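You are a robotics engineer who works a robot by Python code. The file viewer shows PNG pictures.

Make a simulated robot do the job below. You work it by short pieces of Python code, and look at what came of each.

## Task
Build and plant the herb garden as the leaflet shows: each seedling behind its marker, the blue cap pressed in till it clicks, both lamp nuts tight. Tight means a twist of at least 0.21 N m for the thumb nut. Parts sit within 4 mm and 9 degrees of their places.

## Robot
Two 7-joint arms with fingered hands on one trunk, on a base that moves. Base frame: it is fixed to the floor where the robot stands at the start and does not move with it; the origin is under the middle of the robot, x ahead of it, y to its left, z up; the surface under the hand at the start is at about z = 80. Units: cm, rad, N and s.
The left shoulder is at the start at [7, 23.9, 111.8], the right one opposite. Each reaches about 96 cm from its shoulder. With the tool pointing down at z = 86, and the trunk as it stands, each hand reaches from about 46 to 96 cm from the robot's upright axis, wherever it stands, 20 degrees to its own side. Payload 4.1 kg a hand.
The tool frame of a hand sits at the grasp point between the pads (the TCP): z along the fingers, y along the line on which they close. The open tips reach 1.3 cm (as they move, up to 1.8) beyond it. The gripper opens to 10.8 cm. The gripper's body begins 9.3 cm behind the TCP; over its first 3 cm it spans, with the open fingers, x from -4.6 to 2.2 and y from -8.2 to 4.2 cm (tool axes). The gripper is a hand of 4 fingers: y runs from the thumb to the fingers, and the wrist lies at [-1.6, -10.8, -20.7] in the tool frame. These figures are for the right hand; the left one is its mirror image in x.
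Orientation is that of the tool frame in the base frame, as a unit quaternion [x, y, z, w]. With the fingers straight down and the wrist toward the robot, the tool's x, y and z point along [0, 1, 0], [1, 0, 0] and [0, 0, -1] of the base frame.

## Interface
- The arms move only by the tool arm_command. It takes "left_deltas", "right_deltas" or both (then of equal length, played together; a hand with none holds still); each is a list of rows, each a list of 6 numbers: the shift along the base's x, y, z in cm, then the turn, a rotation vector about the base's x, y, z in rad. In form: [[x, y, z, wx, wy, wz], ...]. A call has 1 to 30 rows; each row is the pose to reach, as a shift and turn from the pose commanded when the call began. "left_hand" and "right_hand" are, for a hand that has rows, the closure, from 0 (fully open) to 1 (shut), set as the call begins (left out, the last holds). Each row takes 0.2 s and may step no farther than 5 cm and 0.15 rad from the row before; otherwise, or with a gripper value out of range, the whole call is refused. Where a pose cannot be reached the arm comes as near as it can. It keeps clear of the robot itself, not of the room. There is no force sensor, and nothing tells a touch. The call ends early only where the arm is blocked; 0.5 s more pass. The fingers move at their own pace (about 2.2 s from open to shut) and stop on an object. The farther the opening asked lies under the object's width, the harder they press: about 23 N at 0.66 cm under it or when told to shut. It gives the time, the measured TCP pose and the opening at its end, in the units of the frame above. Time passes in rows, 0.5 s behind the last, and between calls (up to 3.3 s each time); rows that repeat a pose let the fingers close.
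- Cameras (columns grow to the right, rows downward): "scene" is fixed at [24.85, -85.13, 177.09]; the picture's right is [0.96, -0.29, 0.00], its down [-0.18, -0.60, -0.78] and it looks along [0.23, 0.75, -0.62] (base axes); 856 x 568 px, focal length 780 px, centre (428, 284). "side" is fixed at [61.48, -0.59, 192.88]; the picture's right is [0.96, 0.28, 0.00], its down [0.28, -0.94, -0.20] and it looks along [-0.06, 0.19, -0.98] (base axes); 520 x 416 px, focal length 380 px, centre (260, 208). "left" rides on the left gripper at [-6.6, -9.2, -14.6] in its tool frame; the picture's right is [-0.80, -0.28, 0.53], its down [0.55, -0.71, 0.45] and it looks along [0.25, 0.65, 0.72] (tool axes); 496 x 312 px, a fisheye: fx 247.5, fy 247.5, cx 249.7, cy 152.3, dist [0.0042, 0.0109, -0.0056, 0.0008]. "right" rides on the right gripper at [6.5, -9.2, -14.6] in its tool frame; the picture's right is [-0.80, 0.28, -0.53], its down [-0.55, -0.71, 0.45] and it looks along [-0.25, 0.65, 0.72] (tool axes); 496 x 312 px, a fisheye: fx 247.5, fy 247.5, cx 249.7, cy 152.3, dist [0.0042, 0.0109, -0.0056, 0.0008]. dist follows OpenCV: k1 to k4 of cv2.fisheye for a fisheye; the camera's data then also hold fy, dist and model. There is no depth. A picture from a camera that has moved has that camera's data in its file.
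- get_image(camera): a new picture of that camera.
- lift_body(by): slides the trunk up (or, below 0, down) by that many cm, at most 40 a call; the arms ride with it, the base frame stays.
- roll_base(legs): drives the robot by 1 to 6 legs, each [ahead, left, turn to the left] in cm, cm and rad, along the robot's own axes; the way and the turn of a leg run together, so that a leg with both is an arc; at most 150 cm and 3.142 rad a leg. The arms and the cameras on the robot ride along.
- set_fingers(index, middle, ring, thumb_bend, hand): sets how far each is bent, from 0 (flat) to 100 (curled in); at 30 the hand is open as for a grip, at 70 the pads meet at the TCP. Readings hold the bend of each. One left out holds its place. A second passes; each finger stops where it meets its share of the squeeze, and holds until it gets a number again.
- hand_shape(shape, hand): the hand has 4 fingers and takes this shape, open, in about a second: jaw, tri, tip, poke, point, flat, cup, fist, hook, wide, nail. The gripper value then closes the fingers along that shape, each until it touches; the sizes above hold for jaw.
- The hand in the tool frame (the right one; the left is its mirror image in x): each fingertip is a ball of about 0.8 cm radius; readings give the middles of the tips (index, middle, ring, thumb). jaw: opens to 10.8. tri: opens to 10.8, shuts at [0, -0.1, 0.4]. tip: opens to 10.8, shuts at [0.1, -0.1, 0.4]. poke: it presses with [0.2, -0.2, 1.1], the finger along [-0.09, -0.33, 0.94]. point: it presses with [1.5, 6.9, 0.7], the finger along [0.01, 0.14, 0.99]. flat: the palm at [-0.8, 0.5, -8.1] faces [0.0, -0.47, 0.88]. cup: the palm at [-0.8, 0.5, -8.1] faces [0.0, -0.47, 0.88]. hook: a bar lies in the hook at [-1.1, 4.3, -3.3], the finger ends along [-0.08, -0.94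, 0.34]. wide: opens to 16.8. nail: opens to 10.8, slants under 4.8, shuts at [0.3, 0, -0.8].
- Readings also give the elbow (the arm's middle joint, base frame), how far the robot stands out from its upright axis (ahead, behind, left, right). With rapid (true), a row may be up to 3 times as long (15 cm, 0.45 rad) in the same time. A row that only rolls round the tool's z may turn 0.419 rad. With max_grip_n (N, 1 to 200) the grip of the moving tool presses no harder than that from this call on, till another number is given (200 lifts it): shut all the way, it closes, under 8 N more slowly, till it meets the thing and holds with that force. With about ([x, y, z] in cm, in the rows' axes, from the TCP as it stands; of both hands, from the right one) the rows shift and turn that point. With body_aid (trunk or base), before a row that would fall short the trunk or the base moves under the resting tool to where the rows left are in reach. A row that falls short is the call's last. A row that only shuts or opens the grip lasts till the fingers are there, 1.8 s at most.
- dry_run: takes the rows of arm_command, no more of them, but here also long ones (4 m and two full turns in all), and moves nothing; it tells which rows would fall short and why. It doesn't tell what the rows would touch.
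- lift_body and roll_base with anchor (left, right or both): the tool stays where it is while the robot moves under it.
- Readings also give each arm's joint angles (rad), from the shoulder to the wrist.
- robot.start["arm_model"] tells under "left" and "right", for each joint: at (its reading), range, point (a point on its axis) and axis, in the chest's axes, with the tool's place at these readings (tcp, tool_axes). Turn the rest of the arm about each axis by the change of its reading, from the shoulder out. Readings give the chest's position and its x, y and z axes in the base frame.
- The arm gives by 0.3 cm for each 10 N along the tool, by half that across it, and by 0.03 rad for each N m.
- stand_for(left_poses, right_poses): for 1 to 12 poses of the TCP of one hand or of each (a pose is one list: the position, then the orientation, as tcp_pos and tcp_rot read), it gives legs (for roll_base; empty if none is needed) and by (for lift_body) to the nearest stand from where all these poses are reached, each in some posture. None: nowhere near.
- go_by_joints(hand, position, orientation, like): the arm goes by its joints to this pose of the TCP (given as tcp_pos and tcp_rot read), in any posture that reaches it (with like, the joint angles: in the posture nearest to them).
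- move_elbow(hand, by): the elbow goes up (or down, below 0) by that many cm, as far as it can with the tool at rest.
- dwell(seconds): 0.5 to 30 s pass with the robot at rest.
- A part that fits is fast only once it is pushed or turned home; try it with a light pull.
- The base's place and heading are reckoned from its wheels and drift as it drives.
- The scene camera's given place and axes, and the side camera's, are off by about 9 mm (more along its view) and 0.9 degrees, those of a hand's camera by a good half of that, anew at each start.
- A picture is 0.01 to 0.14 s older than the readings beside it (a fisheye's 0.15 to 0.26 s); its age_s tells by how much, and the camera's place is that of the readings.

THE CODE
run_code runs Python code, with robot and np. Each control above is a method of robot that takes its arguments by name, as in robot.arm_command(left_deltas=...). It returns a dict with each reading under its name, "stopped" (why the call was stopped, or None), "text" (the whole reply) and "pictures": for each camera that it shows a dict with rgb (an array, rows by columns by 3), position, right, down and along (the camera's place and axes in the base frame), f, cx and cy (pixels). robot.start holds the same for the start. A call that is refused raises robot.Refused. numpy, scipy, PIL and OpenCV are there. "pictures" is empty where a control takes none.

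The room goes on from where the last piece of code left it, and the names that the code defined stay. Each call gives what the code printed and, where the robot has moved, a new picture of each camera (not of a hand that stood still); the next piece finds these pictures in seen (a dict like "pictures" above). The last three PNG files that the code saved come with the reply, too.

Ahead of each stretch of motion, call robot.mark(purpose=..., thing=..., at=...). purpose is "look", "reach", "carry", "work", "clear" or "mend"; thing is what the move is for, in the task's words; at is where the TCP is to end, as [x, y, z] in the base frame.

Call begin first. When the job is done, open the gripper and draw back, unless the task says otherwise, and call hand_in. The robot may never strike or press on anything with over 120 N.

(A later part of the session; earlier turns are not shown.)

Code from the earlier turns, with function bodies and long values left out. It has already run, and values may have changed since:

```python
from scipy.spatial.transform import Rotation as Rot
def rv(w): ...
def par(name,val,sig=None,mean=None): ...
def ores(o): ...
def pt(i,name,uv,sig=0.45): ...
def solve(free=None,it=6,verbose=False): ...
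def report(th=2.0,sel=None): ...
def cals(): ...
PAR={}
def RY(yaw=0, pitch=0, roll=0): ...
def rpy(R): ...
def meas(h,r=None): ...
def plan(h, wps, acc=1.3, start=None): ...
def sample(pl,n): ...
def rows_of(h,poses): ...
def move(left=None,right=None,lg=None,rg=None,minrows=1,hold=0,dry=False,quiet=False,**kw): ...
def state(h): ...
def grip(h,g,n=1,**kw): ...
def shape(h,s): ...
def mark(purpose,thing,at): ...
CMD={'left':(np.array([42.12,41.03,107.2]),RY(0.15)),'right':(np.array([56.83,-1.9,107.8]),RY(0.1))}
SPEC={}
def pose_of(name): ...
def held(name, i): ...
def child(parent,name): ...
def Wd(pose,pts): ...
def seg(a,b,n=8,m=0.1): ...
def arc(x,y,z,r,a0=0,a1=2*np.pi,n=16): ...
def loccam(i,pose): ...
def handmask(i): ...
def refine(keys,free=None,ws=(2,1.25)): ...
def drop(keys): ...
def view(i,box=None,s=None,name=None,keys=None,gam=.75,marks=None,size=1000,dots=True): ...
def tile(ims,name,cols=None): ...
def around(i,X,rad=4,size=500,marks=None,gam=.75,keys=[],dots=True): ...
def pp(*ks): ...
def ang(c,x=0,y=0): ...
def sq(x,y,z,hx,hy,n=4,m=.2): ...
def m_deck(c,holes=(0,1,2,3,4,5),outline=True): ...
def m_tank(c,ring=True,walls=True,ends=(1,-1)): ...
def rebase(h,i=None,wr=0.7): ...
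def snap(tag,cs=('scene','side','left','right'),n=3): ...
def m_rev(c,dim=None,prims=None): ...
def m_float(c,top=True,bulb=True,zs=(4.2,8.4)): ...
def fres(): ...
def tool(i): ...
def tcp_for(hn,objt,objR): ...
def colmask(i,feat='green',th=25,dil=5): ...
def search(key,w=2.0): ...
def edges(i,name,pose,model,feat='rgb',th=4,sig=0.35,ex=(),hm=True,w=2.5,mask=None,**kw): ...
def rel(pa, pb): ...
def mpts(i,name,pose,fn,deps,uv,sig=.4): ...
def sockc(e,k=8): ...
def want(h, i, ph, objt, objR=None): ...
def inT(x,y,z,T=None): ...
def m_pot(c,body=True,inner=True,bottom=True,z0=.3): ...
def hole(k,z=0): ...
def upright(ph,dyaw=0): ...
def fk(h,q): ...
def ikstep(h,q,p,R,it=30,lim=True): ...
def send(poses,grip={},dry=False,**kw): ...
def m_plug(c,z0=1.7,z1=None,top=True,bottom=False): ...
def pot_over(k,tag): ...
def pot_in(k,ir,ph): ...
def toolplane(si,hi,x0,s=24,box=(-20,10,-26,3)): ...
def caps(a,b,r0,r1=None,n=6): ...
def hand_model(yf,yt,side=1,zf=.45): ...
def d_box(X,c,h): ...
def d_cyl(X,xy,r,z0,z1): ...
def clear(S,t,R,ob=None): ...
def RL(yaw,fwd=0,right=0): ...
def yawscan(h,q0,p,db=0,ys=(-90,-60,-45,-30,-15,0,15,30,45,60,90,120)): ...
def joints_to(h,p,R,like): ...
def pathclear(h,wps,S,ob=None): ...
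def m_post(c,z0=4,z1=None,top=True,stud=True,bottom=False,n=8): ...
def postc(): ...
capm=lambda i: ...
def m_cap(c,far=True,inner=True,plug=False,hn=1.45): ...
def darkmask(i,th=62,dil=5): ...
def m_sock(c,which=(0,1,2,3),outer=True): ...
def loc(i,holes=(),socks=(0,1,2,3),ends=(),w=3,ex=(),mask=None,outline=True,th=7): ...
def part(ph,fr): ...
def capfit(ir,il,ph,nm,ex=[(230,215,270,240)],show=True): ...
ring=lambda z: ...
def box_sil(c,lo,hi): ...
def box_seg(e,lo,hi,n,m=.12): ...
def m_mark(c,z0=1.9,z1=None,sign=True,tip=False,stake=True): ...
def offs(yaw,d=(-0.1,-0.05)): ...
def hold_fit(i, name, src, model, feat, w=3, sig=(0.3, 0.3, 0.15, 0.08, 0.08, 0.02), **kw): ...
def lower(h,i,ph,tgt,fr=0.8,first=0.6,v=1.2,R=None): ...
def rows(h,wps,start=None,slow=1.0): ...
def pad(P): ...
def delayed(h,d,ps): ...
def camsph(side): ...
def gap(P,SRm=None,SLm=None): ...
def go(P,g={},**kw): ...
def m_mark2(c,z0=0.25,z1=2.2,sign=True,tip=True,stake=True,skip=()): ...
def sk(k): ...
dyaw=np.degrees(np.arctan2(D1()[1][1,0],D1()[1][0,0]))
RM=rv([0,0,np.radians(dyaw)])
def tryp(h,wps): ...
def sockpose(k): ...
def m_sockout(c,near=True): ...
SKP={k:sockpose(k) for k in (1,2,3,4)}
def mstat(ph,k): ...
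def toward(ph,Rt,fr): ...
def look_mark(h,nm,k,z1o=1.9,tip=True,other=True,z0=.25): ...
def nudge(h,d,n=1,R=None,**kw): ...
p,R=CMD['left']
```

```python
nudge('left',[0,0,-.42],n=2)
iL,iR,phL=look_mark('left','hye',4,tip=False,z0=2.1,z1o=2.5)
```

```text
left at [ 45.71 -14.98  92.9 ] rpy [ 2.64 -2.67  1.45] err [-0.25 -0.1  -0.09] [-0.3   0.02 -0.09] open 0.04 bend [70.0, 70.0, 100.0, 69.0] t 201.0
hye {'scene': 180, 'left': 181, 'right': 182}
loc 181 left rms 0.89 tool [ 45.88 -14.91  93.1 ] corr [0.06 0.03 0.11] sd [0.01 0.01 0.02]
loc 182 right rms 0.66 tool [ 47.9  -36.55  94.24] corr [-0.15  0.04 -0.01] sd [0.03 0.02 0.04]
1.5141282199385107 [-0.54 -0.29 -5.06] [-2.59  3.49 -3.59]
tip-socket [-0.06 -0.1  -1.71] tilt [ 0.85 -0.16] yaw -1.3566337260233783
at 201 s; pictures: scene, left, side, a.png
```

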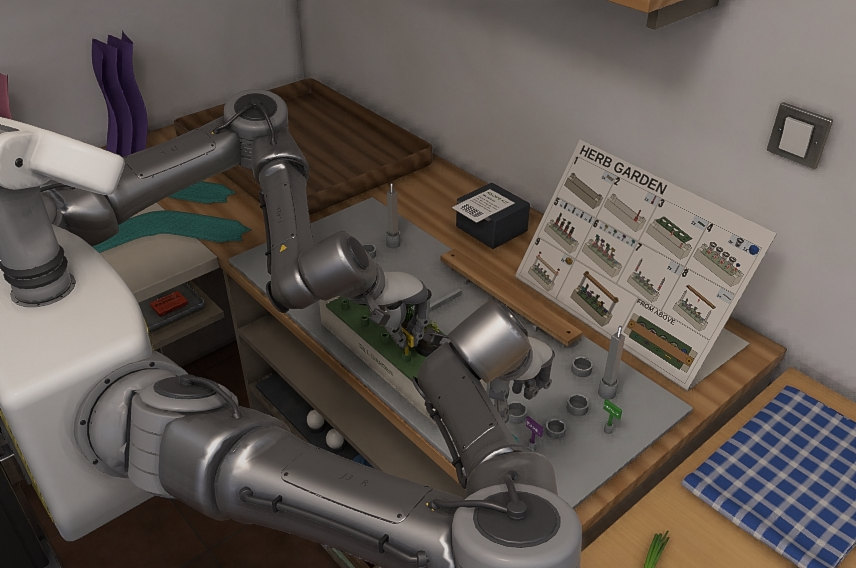

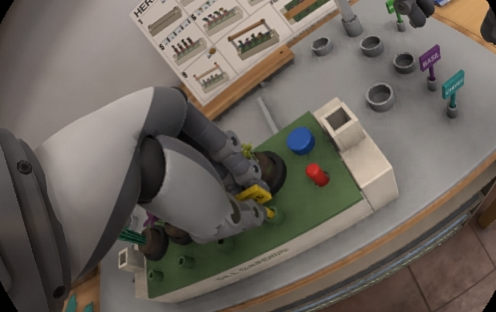

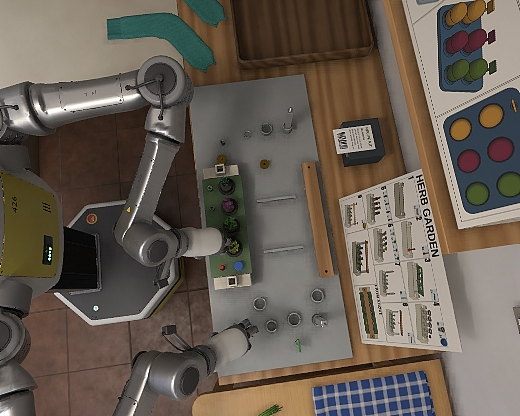

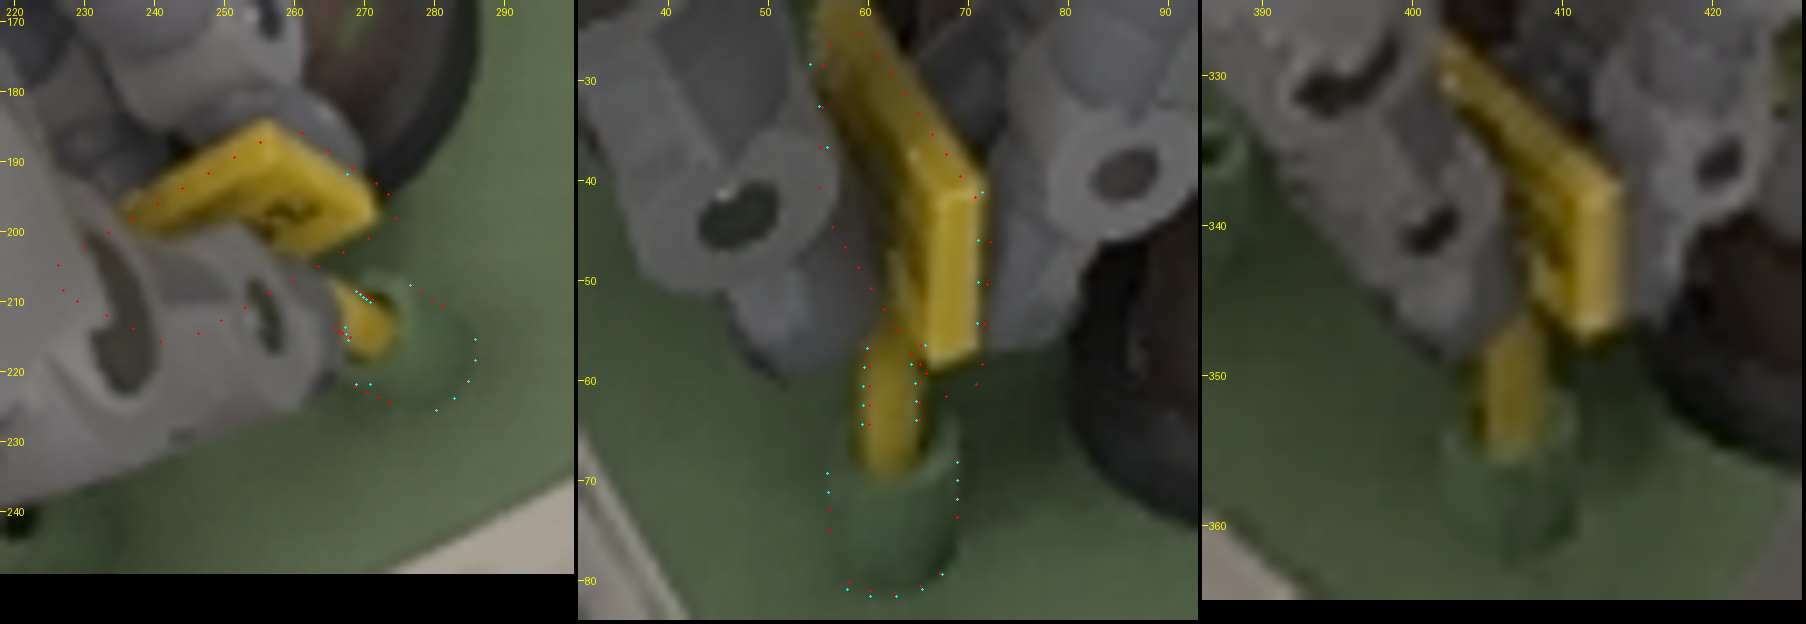

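```python
FILLED=[4]
rebase('left',iL,0); rebase('right',iR)
pL,RL_=CMD['left']; te=PAR['teal'][:3].copy()
def mpick(nm,dy=.18):
    t,R=pose_of(nm)(); c=t+R@[0,0,5.0]; return np.array([c[0]+dy,c[1],t[2]+5.33])
tR=mpick('teal'); print(tR)
wL=[(pL+[0,0,4.2],RL_,1.8,1.2),((52.5,-9,100),-12,3.8,3.0),((59,10,99),-36,4.2,2.5),((60,15,97.5),-40,2.5,0)]
wR=[(tR+[0,0,3.6],0,1.3,1.0),(tR,0,1.1,0)]
P={'left':delayed('left',1,rows('left',wL)),'right':delayed('right',5,rows('right',wR))}
print({h:len(v) for h,v in P.items()},gap(pad(P)))
mark('reach','teal marker (left hand lets go of the yellow marker)',tR)
go(P,{'left':1-2.0/10.8,'right':1-2.0/10.8},max_grip_n=9)
ids=snap('te1',['scene','left','right']); iL,iR,iS=ids['left'],ids['right'],ids['scene']
kdR=loc(iR,socks=(),ends=(-1,),mask=darkmask(iR))
kM=[edges(iR,n_,pose_of(n_),m_mark,feat='chroma',w=3) for n_ in('teal','purple')]
print(refine(kM+kdR,['f%d'%iR]),tool(iR)[0],tR)
kdL=loc(iL,socks=(0,1,2),ends=(1,),mask=darkmask(iL))
par('yel1',np.r_[SKP[4]()[0],0,0,np.radians(dyaw)],[.15,.15,.3,.08,.08,.2])
kY=[edges(q,'yel1',pose_of('yel1'),m_mark,feat='chroma',w=2.5) for q in (iL,iS)]
print(refine(kY,['yel1']),PAR['yel1'][:3]-SKP[4]()[0],np.degrees(PAR['yel1'][3:]))
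tile([around(iR,te+[0,0,4],4,600,keys=kM),around(iL,sk(4)+[0,0,2],5,600,keys=kY),around(iS,sk(4)+[0,0,2],5,600,keys=kY)],'a.png',3)
```

```text
rebase left [-0.1  -0.02  0.13] [-0.17  0.05 -0.25]
rebase right [-0.15 -0.17 -0.04] [-0.31  0.38 -0.26]
[ 48.15 -36.42  86.62]
{'left': 17, 'right': 16} [ 5.6  5.5  5.4  5.8  7.6 10.4 13.5 16.4 19.1 22.8 27.1 31.3 34.8 37.8 40.5 42.6 43.3]
17 rows
left at [59.98 15.1  97.23] rpy [ -0.16  -0.02 -39.94] err [-0.02  0.1  -0.27] [-0.14  0.09  0.06] open 1.94 bend [63.0, 62.0, 95.0, 63.0] t 206.4
right at [ 48.43 -36.46  86.58] rpy [-0.16  0.03 -0.01] err [ 0.27 -0.04 -0.04] [-0.16  0.03 -0.01] open 2.18 bend [63.0, 63.0, 95.0, 62.0] t 206.4
te1 {'scene': 183, 'left': 184, 'right': 185}
loc 185 right rms 0.66 tool [ 48.3 -36.4  86.6] corr [-0.09 -0.02  0.03] sd [0.03 0.01 0.03]
0.7799493266205083 [ 48.29 -36.41  86.63] [ 48.15 -36.42  86.62]
loc 184 left rms 0.98 tool [60.1  15.   97.25] corr [ 0.09 -0.08 -0.01] sd [0.02 0.02 0.04]
0.8140534165845104 [-0.02  0.    0.04] [-1.29  1.04 -2.32]
at 206 s; pictures: scene, right, left, side, a.png
```

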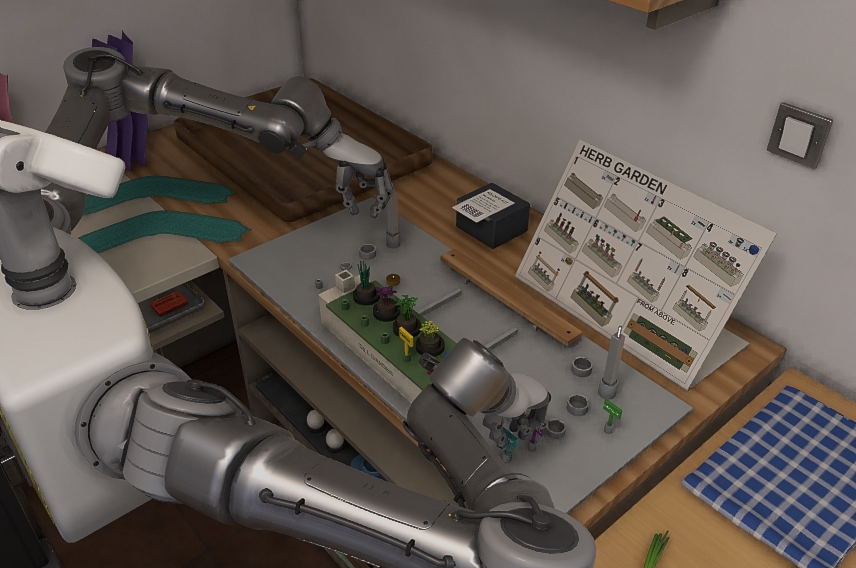

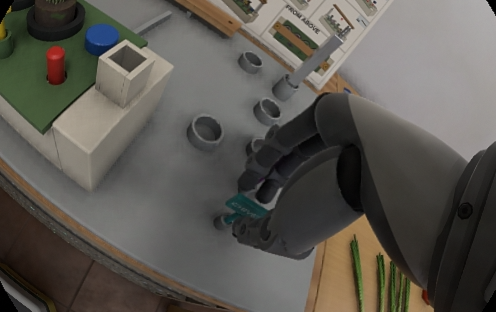

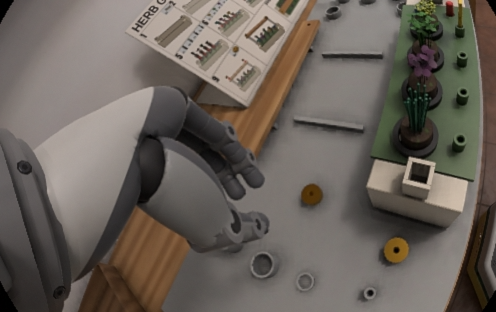

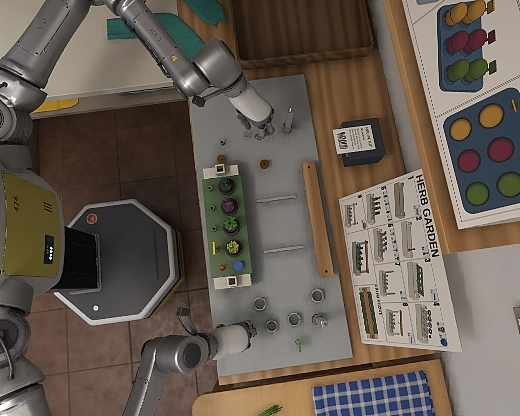

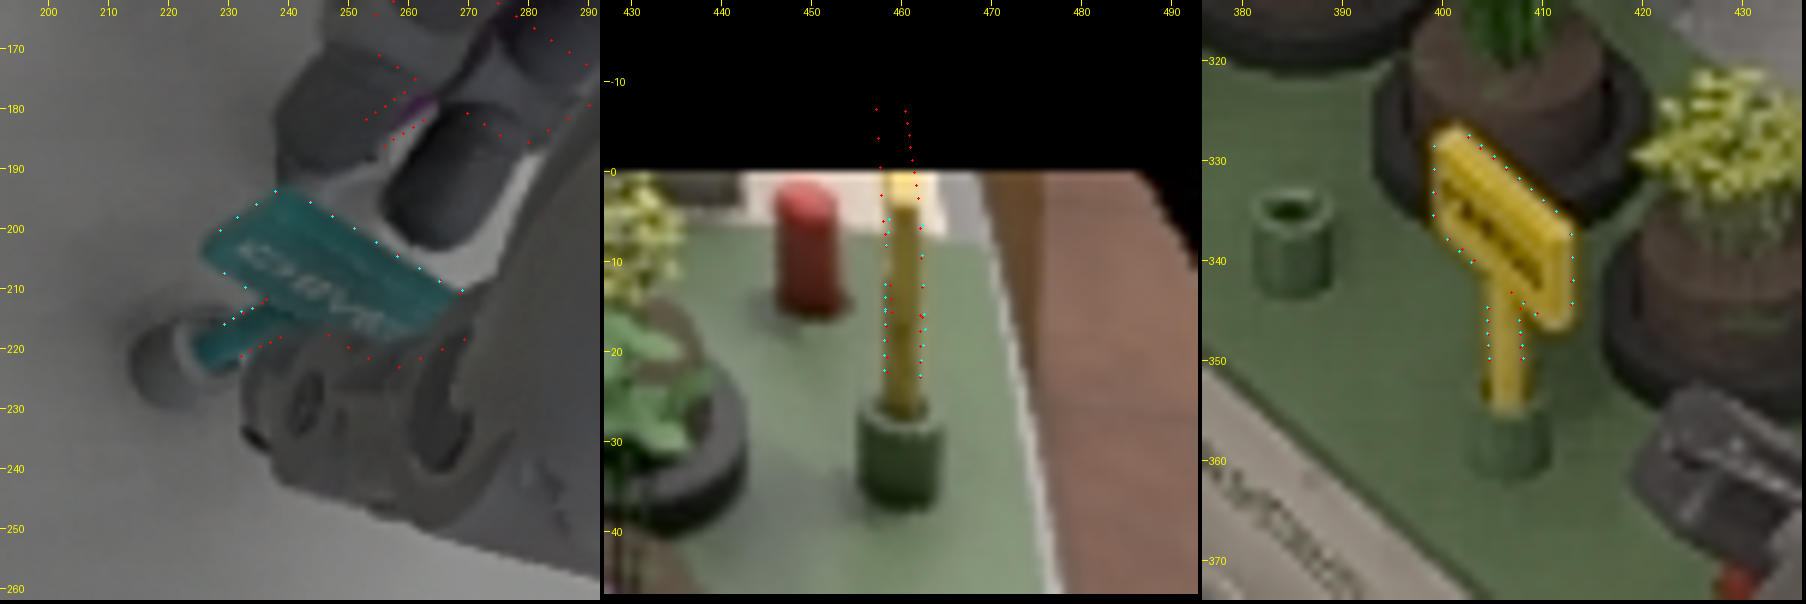

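```python
p,R=CMD['right']
r=send({'right':[(p+[-.15,0,0],R)]*4},{'right':1},max_grip_n=6); state('right'); print(r['right_fingertips'])
ids=snap('te2',['right']); iR=ids['right']
kdR=loc(iR,socks=(),ends=(-1,),mask=darkmask(iR))
phR,kR=hold_fit(iR,'hte',pose_of('teal'),m_mark2,'chroma',sig=(.2,.2,.03,.05,.05,.1),z0=1.9,z1=2.6,tip=False,hm=False)
tile([around(iR,te+[0,0,4],4,600,keys=kR)],'a.png',3)
```

```text
right at [ 48.13 -36.46  86.58] rpy [-0.16  0.03 -0.01] err [ 0.13 -0.04 -0.04] [-0.16  0.03 -0.01] open 0.07 bend [69.0, 70.0, 95.0, 68.0] t 207.7
[[0.97, 0.62, 0.5], [-0.98, 0.6, 0.38], [-2.74, -0.79, -5.91], [-0.02, -1.29, 0.48]]
te2 {'right': 186}
loc 186 right rms 0.91 tool [ 48.15 -36.35  86.64] corr [-0.    0.06  0.05] sd [0.03 0.01 0.03]
init check [0. 0. 0.]
hte rms 0.78 [-0.16 -0.03 -5.35] [-0.17 -1.61 -5.91] sd [0.06 0.06 0.03] [0.69 0.64 1.22]
at 208 s; pictures: scene, right, side, a.png
```

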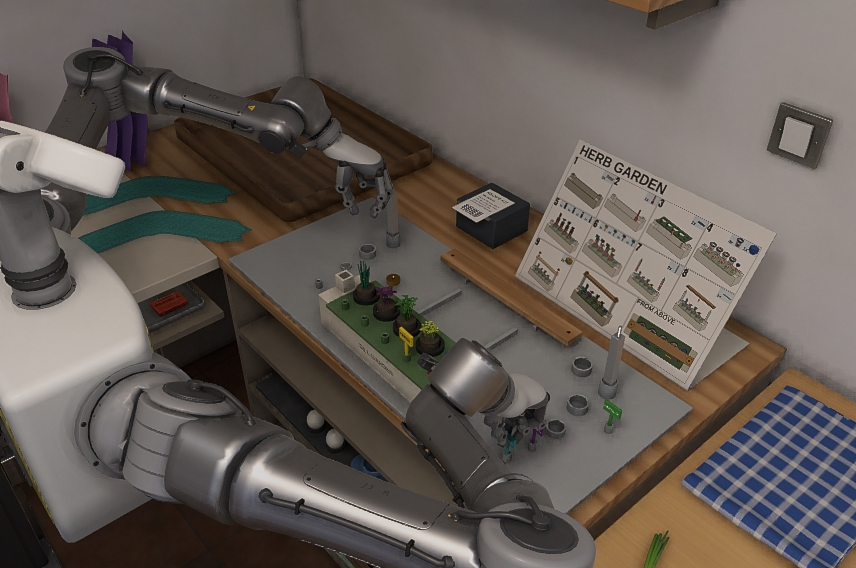

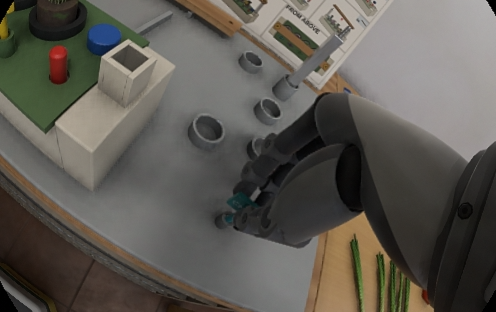

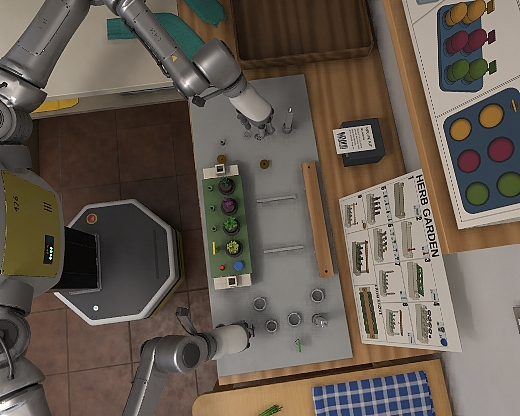

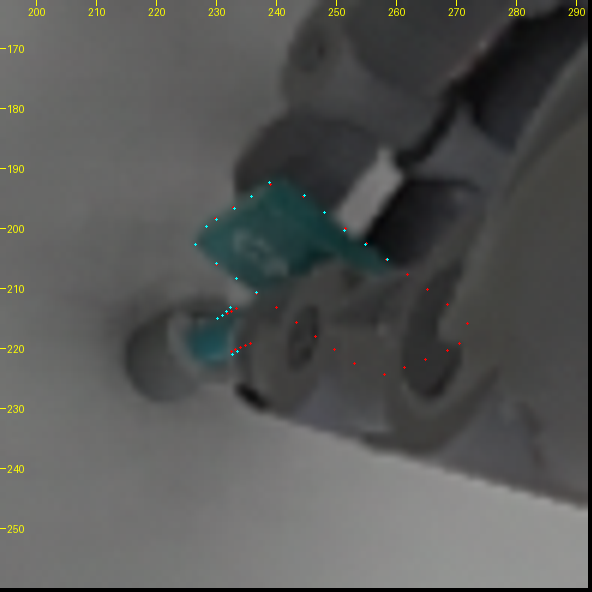

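```python
rebase('right',iR,0); pR,RR=CMD['right']
p1,R1=tcp_for('hte',sk(1)+[0,0,.7],RM); print(p1,rpy(R1))
wR=[(pR+[0,0,2.6],RR,0.9,.6),((49,-31,99.5),2,3.6,3.0),((47.3,-12,101),R1,4.4,3.0),(p1+[-.1,-1.5,3.5],R1,4.0,2.0),(p1,R1,1.3,0)]
P={'right':rows('right',wR),'left':[CMD['left']]}
print(len(P['right']),gap(pad(P)).min()); print(np.round([p for p,_ in P['right']],1))
mark('carry','teal (chives) marker to socket 1',p1)
go({'right':P['right']})
par('hte',PAR['hte'].copy(),[.4,.4,.03,.08,.08,.12])
def look_mark(h,nm,k,z1o=1.9,tip=True,other=True,z0=.25,w=2.5,feat='chroma'):
    o='right' if h=='left' else 'left'
    ids=snap(nm,['scene',h]+([o] if other else [])); i=ids[h]; iS=ids['scene']
    free=tuple(j for j in range(4) if j!=k-1 and j+1 not in FILLED)
    kd=loc(i,socks=free,ends=((-1,) if k>2 else (1,)),mask=darkmask(i))
    ks=[edges(i,'sk',SKP[k],m_sockout,w=1.5,th=2.5,sig=.3,near=False)]; refine(kd+ks,['f%d'%i])
    j=None
    if other:
        j=ids[o]; kd2=loc(j,socks=(),ends=((-1,) if o=='right' else (1,)),mask=darkmask(j))
        ks+=[edges(j,'sk',SKP[k],m_sockout,w=1.5,th=2.5,sig=.2,near=False)]; refine(kd2+ks[1:],['f%d'%j])
    for q in [q for q in list(SPEC) if q[1]==nm]: drop(q)
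    ph=held(nm,i)
    kY=[edges(i,nm,ph,m_mark2,feat=feat,w=w,hm=False,z0=z0,z1=z1o,tip=tip)]
    if other: kY+=[edges(j,nm,ph,m_mark2,feat=feat,w=w,z0=z0,z1=3.3,hm=False,tip=tip)]
    print(refine(kY,[nm],ws=(w*.8,2,1.25)),PAR[nm][:3],np.degrees(PAR[nm][3:])); mstat(ph,k)
    tile([around(q,sk(k)+[0,0,2.2],3.8,600,keys=kY+ks) for q in (i,j,iS) if q is not None],'a.png',3)
    return i,j,ph
iR,iL,phR=look_mark('right','hte',1,w=4)
```

```text
rebase right [0.15 0.06 0.02] [-0.27 -0.04 -0.06]
[46.18  2.59 95.72] [0.17 1.61 5.05]
21 9.4
[[ 48.1 -36.4  87.3]
 [ 48.1 -36.4  88.1]
 [ 48.2 -36.3  89.1]
 [ 48.2 -35.8  90.2]
 [ 48.4 -34.8  92.2]
 [ 48.6 -33.3  95.1]
 [ 48.8 -31.9  97.7]
 [ 48.9 -29.9  99.3]
 [ 48.7 -27.3  99.8]
 [ 48.4 -23.8 100.1]
 [ 48.  -19.6 100.4]
 [ 47.7 -15.9 100.7]
 [ 47.4 -13.2 100.8]
 [ 47.2 -10.6 100.8]
 [ 46.9  -7.9 100.4]
 [ 46.6  -4.4 100. ]
 [ 46.3  -1.4  99.6]
 [ 46.1   0.7  98.9]
 [ 46.1   1.8  97.5]
 [ 46.2   2.3  96.4]
 [ 46.2   2.6  95.7]]
21 rows
right at [46.21  2.55 95.76] rpy [0.11 1.39 5.08] err [ 0.03 -0.04  0.04] [-0.04 -0.22  0.03] open 0.14 bend [70.0, 71.0, 100.0, 69.0] t 213.1
hte {'scene': 187, 'right': 188, 'left': 189}
loc 188 right rms 0.91 tool [46.21  2.61 95.52] corr [ 0.02  0.03 -0.23] sd [0.02 0.01 0.04]
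loc 189 left rms 0.93 tool [60.06 15.05 97.25] corr [ 0.02 -0.01 -0.01] sd [0.02 0.02 0.05]
1.4338271757928014 [-0.37  0.15 -5.33] [ 1.75  0.51 -8.79]
tip-socket [-0.16  0.16  0.55] tilt [ 1.93 -1.6 ] yaw -2.7626230360638395
at 213 s; pictures: scene, right, side, a.png
```

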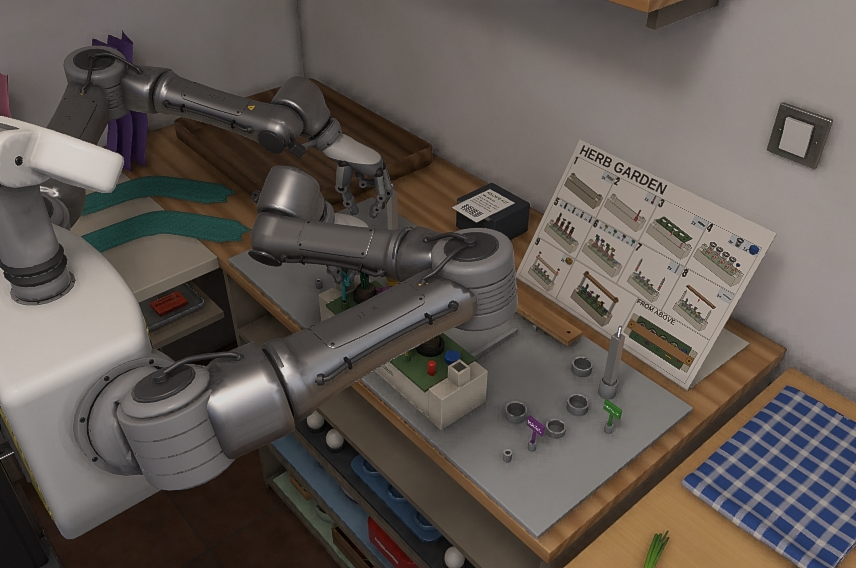

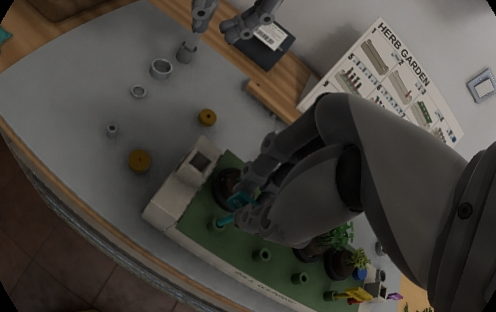

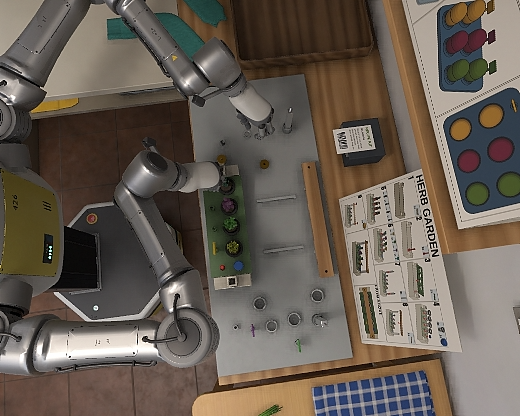

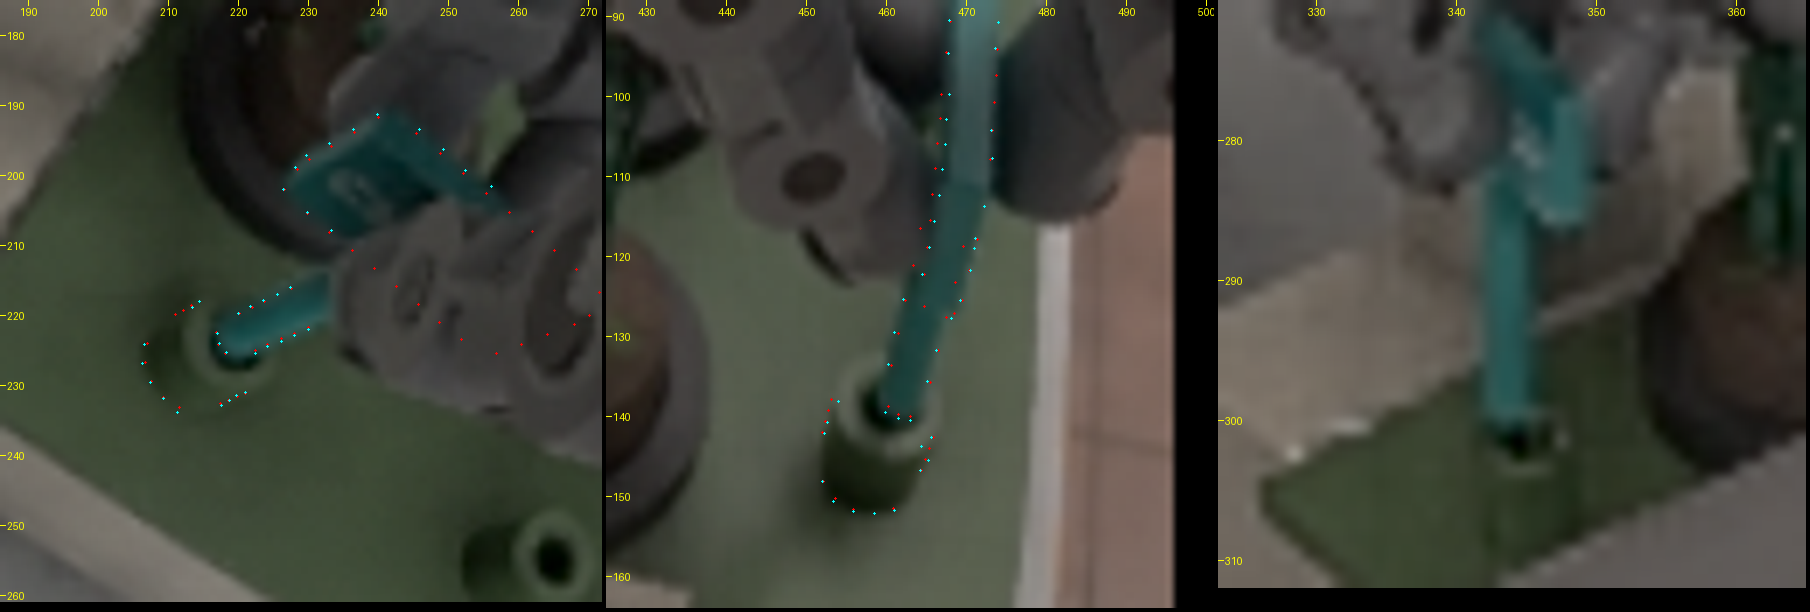

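```python
from scipy.spatial.transform import Slerp
def to(h,p,R,n=2,g={},**kw):
    p0,R0_=CMD[h]; w=Rot.from_matrix(R@R0_.T).as_rotvec()
    r=send({h:[(p0+(p-p0)*(k+1)/n,rv(w*(k+1)/n)@R0_) for k in range(n)]},g,**kw); state(h); return r
p,R=want('right',iR,phR,sk(1)+[0,0,.25],toward(phR,RM,0.8))
mark('carry','teal (chives) marker into socket 1',p-[0,0,1.6])
to('right',p,R)
iR,iL,phR=look_mark('right','hte',1)
```

```text
right at [46.22  2.5  95.32] rpy [-1.39  0.13  6.76] err [ 0.02 -0.07 -0.12] [-0.15 -0.06 -0.49] open 0.2 bend [70.0, 71.0, 100.0, 68.0] t 214.0
hte {'scene': 190, 'right': 191, 'left': 192}
loc 191 right rms 1.12 tool [46.33  2.52 95.27] corr [ 0.13  0.02 -0.06] sd [0.02 0.01 0.04]
loc 192 left rms 0.80 tool [60.05 15.06 97.25] corr [ 0.01 -0.   -0.01] sd [0.02 0.02 0.05]
1.401223566819196 [-0.4   0.16 -5.29] [ 1.72  0.81 -8.84]
tip-socket [ 0.04 -0.05  0.33] tilt [ 1.03 -0.16] yaw -0.9825553167068567
at 214 s; pictures: scene, side, a.png
```

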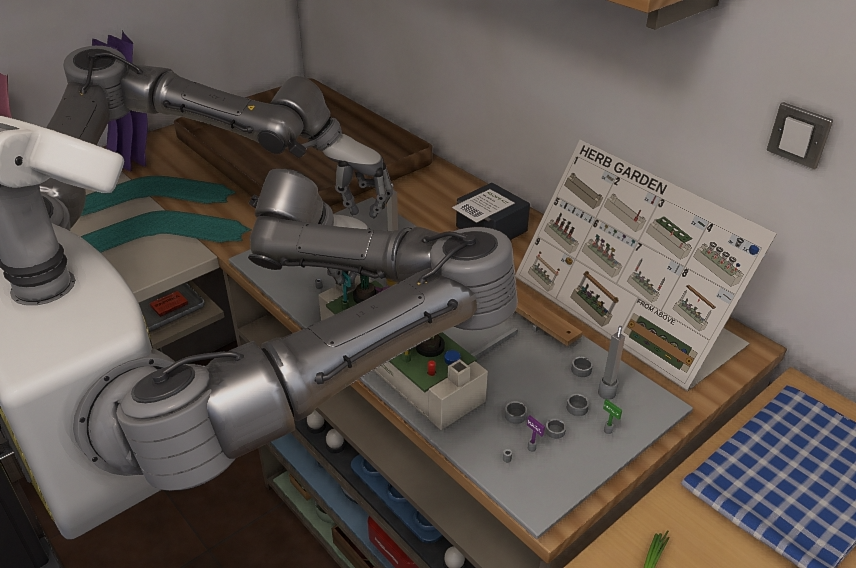

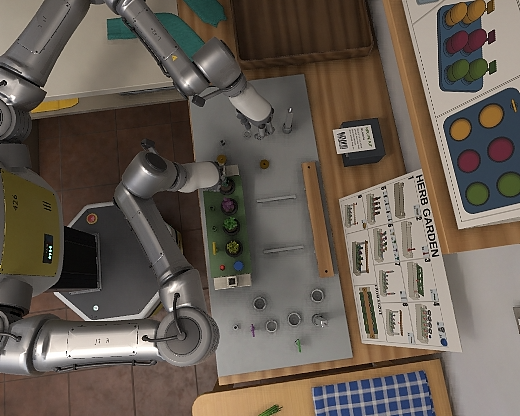

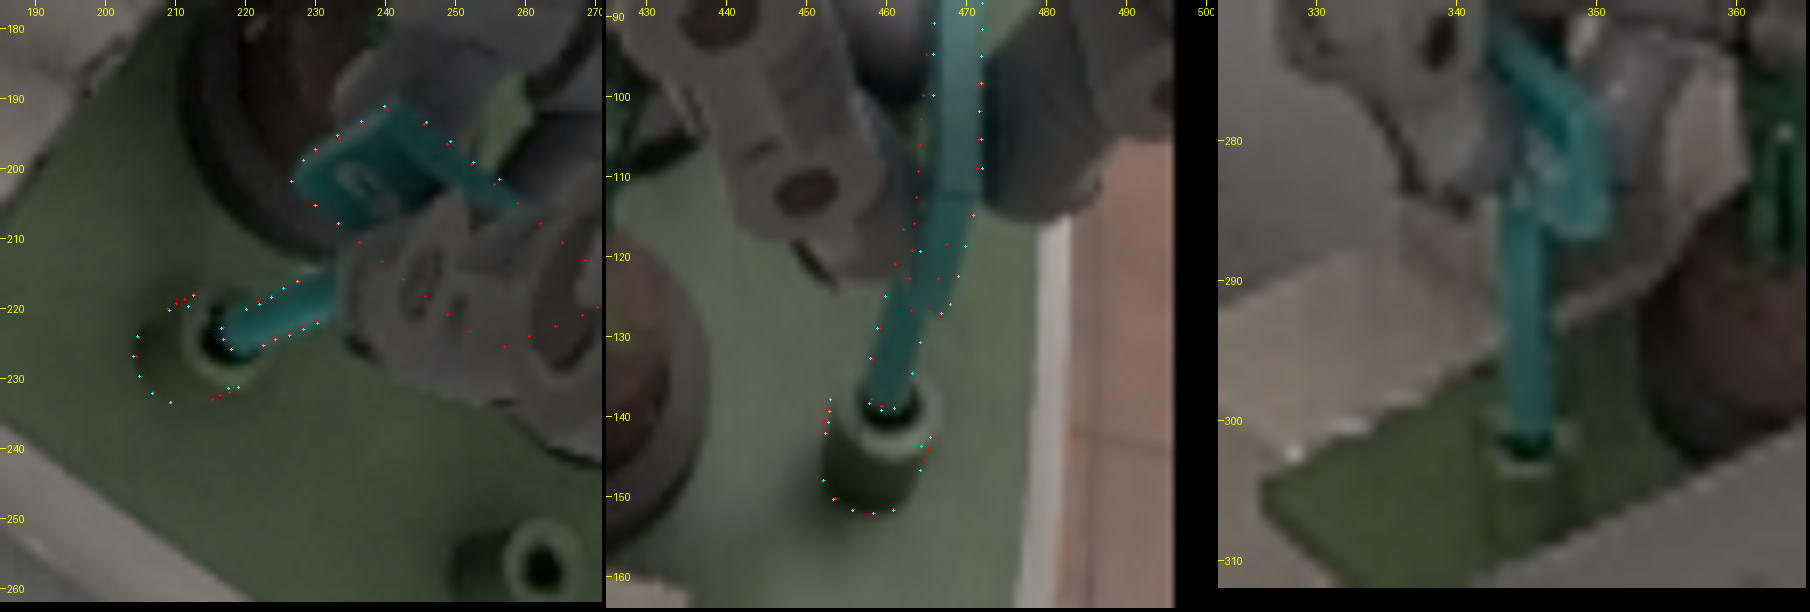

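```python
p,R=CMD['right']; d=np.array([-.05,.04,0])
send({'right':[(p+d+[0,0,-.2],R),(p+d+[0,0,-.55],R),(p+d+[0,0,-.9],R)]}); state('right')
par('hte',PAR['hte'].copy(),[.3,.3,.3,.06,.06,.1])
iR,iL,phR=look_mark('right','hte',1,tip=False,z0=1.0)
```

```text
right at [46.25  2.44 94.43] rpy [-1.29  0.19  6.76] err [ 0.1  -0.16 -0.11] [-0.05  0.01 -0.49] open 0.11 bend [70.0, 71.0, 100.0, 69.0] t 215.1
hte {'scene': 193, 'right': 194, 'left': 195}
loc 194 right rms 0.77 tool [46.3   2.55 94.35] corr [ 0.1   0.06 -0.09] sd [0.02 0.01 0.04]
loc 195 left rms 0.52 tool [60.05 15.04 97.22] corr [ 0.01 -0.01 -0.04] sd [0.02 0.02 0.05]
1.4826400871821828 [-0.42  0.15 -5.24] [ 1.49  0.94 -8.77]
tip-socket [ 0.01 -0.03 -0.6 ] tilt [1.1 0. ] yaw -1.036481235836992
at 215 s; pictures: scene, right, side, a.png
```

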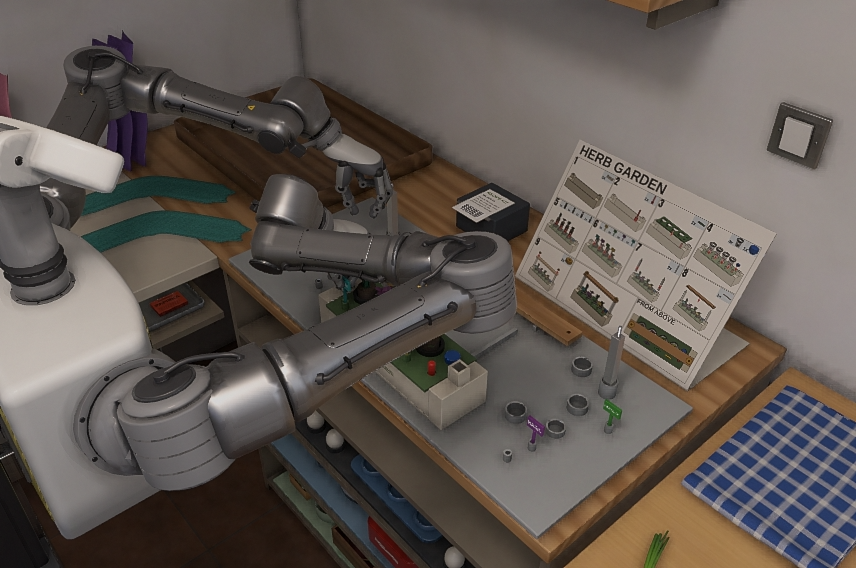

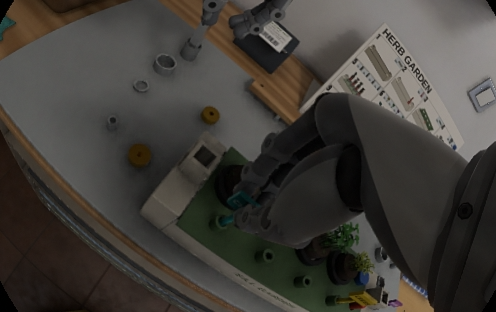

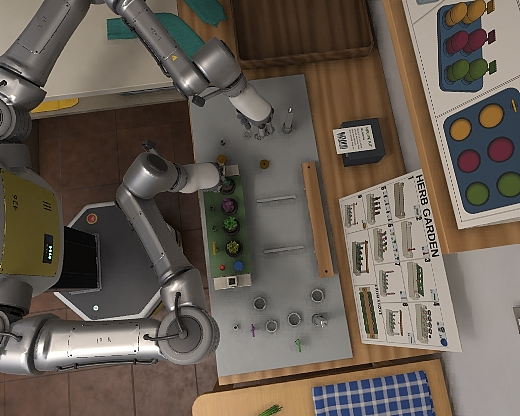

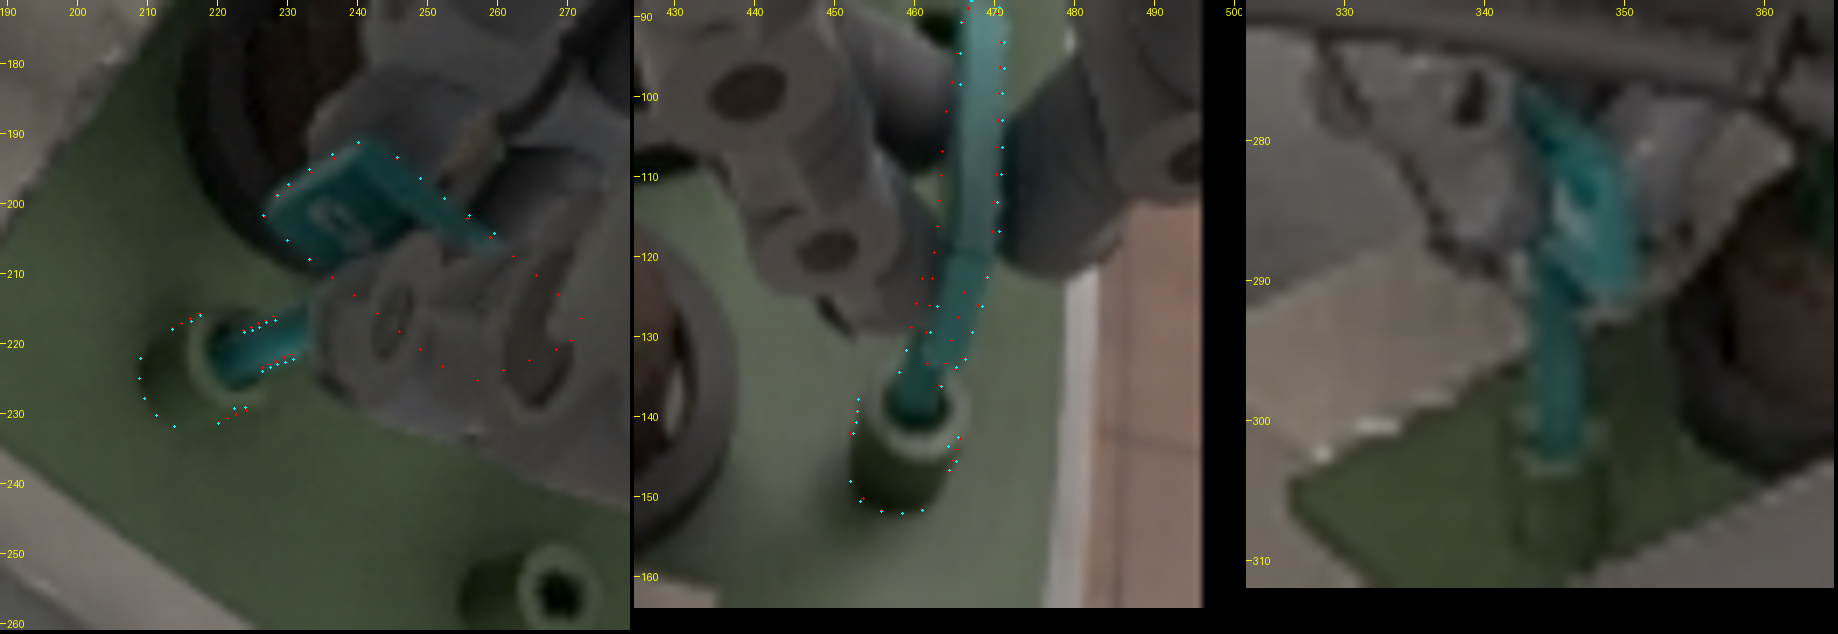

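```python
def seat_and_go(nm_next,dz,label,via,i):
    p,R=CMD['right']
    send({'right':[(p+[-.02,.02,-dz*.5],R),(p+[-.03,.02,-dz],R)]}); state('right')
    t=tool(i)[0]; CMD['right']=(t+[-.03,.02,-dz+.05],R)
    p=CMD['right'][0]; tR=mpick(nm_next,.28)
    wR=[(p+[-.3,0,4.5],R,1.8,1.2)]+[(v,6,4.4,3.0) for v in via]+[(tR+[0,0,5.5],6,4.0,2.5),(tR,6,1.4,0)]
    mark('reach',label,tR)
    P={'right':delayed('right',1,rows('right',wR))}; print(np.round([p for p,_ in P['right']],1))
    go(P,{'right':1-2.1/10.8},max_grip_n=9)
    return tR
tR=seat_and_go('purple',.92,'purple (basil) marker',[(47.5,-26,98.3)],iR); FILLED=[4,1]
ids=snap('pu1',['scene','left','right']); iL,iR,iS=ids['left'],ids['right'],ids['scene']
kdR=loc(iR,socks=(),ends=(-1,),mask=darkmask(iR))
kM=[edges(iR,n_,pose_of(n_),m_mark,feat='chroma',w=3.5) for n_ in('purple',)]
print(refine(kM+kdR,['f%d'%iR]),tool(iR)[0],tR)
kdL=loc(iL,socks=(1,2),ends=(1,),mask=darkmask(iL))
def markfit(nm,k,frames):
    par(nm,np.r_[SKP[k]()[0],0,0,np.radians(dyaw)],[.15,.15,.3,.08,.08,.2])
    kY=[edges(q,nm,pose_of(nm),m_mark,feat='chroma',w=2.5) for q in frames]
    print(nm,refine(kY,[nm]),PAR[nm][:3]-SKP[k]()[0],np.degrees(PAR[nm][3:])-[0,0,dyaw]); return kY
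kY=markfit('tea1',1,(iL,iS))
tile([around(iR,PAR['purple'][:3]+[0,0,4],4,600,keys=kM),around(iL,sk(1)+[0,0,2],5,600,keys=kY),around(iS,sk(1)+[0,0,2],5,600,keys=kY)],'a.png',3)
```

```text
right at [46.12  2.55 93.64] rpy [-1.28 -0.06  7.08] err [ 0.   -0.07  0.02] [-0.01 -0.24 -0.18] open 0.21 bend [70.0, 71.0, 100.0, 68.0] t 216.0
[[ 46.3   2.6  93.5]
 [ 46.2   2.6  94.2]
 [ 46.1   2.6  95.8]
 [ 46.    2.4  97.5]
 [ 46.1   0.8  98. ]
 [ 46.2  -1.8  98. ]
 [ 46.4  -5.5  98. ]
 [ 46.6  -9.7  98.1]
 [ 46.9 -13.9  98.2]
 [ 47.1 -18.1  98.2]
 [ 47.3 -21.9  98.2]
 [ 47.5 -24.6  98.2]
 [ 48.1 -27.1  97.6]
 [ 49.1 -29.4  96.5]
 [ 50.4 -32.3  94.9]
 [ 51.7 -35.   93.4]
 [ 52.5 -36.8  92. ]
 [ 52.8 -37.4  90.1]
 [ 52.8 -37.4  88.7]
 [ 52.8 -37.4  87.4]
 [ 52.8 -37.4  86.6]]
21 rows
right at [ 52.71 -37.32  86.77] rpy [-0.41  0.03  6.15] err [-0.06  0.08  0.16] [-0.41 -0.02  0.16] open 2.05 bend [62.0, 63.0, 95.0, 63.0] t 222.4
pu1 {'scene': 196, 'left': 197, 'right': 198}
loc 198 right rms 0.55 tool [ 52.49 -37.48  86.77] corr [-0.2  -0.12  0.09] sd [0.02 0.02 0.03]
1.3047505366001295 [ 52.4  -37.52  86.76] [ 52.76 -37.41  86.61]
loc 197 left rms 0.78 tool [60.06 14.92 97.27] corr [-0.02 -0.    0.02] sd [0.02 0.02 0.04]
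tea1 1.004595043186221 [-0.16 -0.12  0.15] [-0.54  0.85 -1.56]
at 222 s; pictures: scene, right, side, a.png
```

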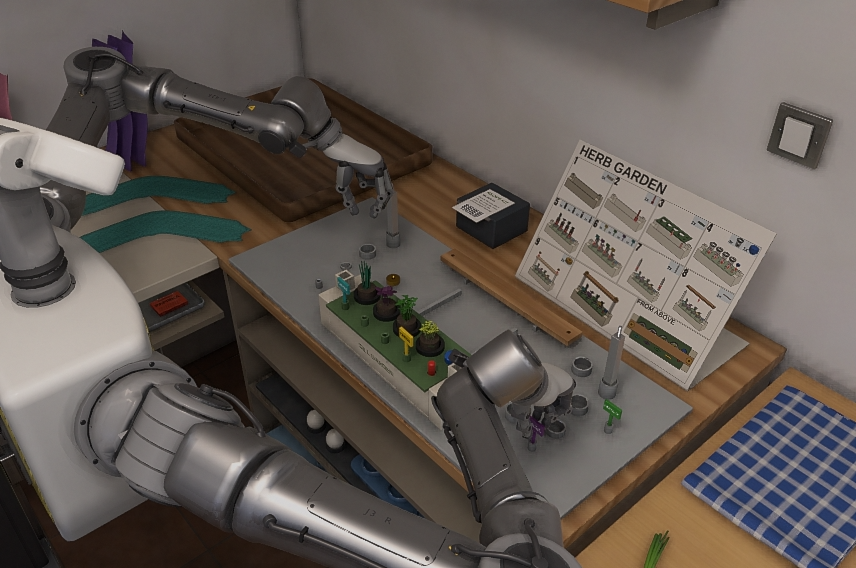

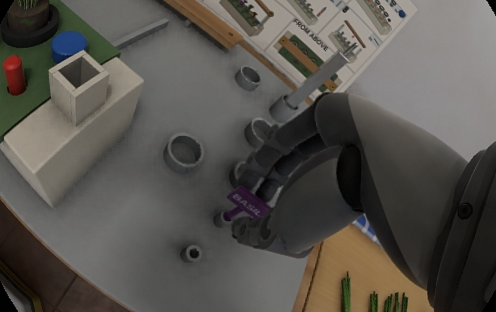

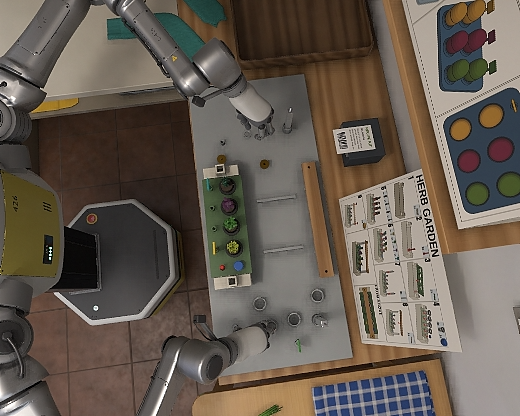

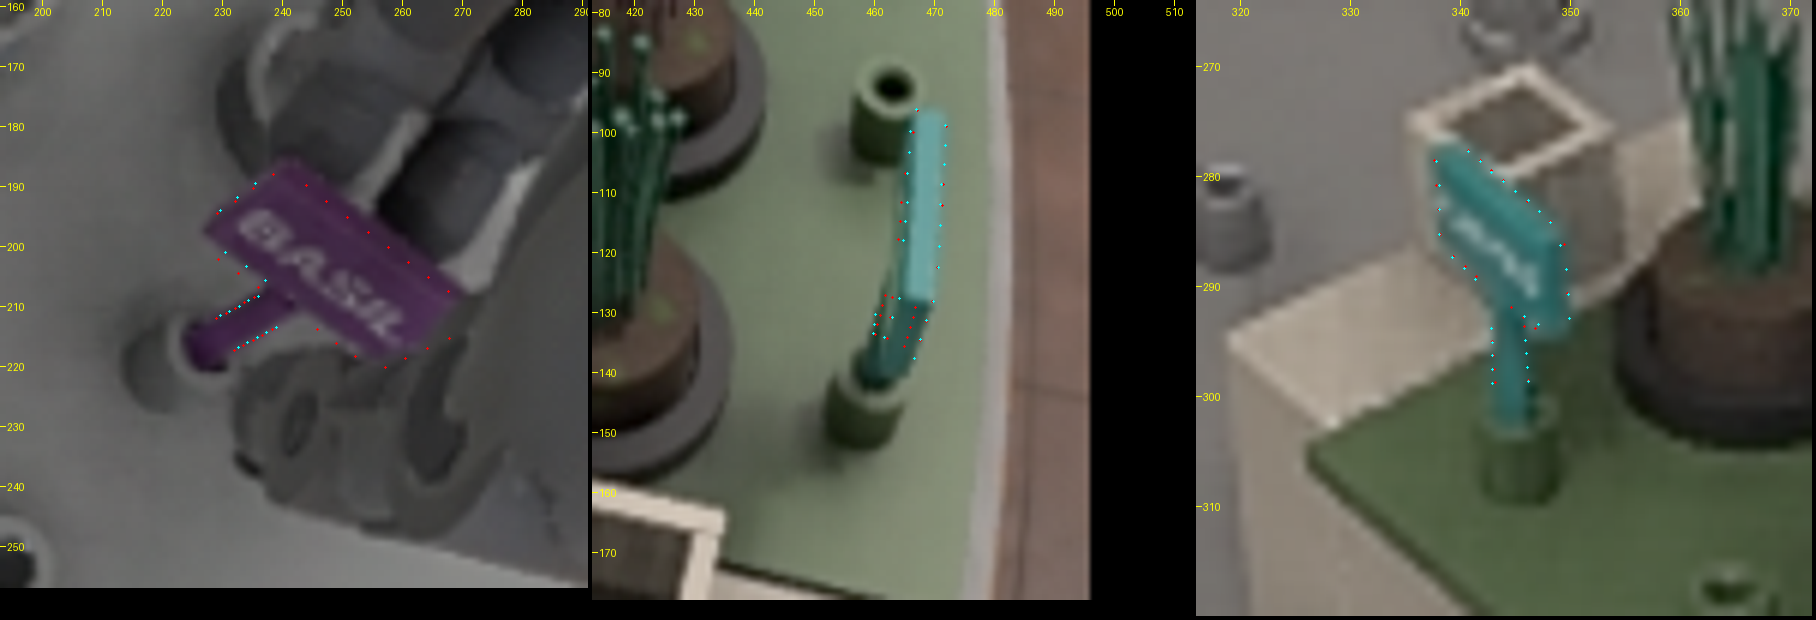

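```python
p,R=CMD['right']
r=send({'right':[(p+[.3,.07,-.15],R)]*4},{'right':1},max_grip_n=6); state('right'); print(r['right_fingertips'])
ids=snap('pu2',['right']); iR=ids['right']
kdR=loc(iR,socks=(),ends=(-1,),mask=darkmask(iR))
phR,kR=hold_fit(iR,'hpu',pose_of('purple'),m_mark2,'chroma',sig=(.2,.2,.03,.05,.05,.1),z0=1.9,z1=2.6,tip=False,hm=False)
tile([around(iR,PAR['purple'][:3]+[0,0,4],4,600,keys=kR)],'a.png',3)
```

```text
right at [ 52.86 -37.39  86.8 ] rpy [-0.41  0.03  6.15] err [-0.2  -0.05  0.34] [-0.41 -0.02  0.16] open 0.33 bend [69.0, 70.0, 96.0, 69.0] t 223.7
[[0.93, 0.83, 0.4], [-1.0, 0.78, 0.46], [-2.61, -0.89, -6.2], [0.14, -0.94, 0.23]]
pu2 {'right': 199}
loc 199 right rms 0.84 tool [ 52.81 -37.42  86.74] corr [-0.04 -0.1   0.03] sd [0.03 0.02 0.04]
init check [0. 0. 0.]
hpu rms 0.98 [-0.41 -0.11 -5.45] [ 0.02  1.99 -0.95] sd [0.07 0.07 0.03] [0.81 0.81 2.21]
at 224 s; pictures: scene, right, side, a.png
```

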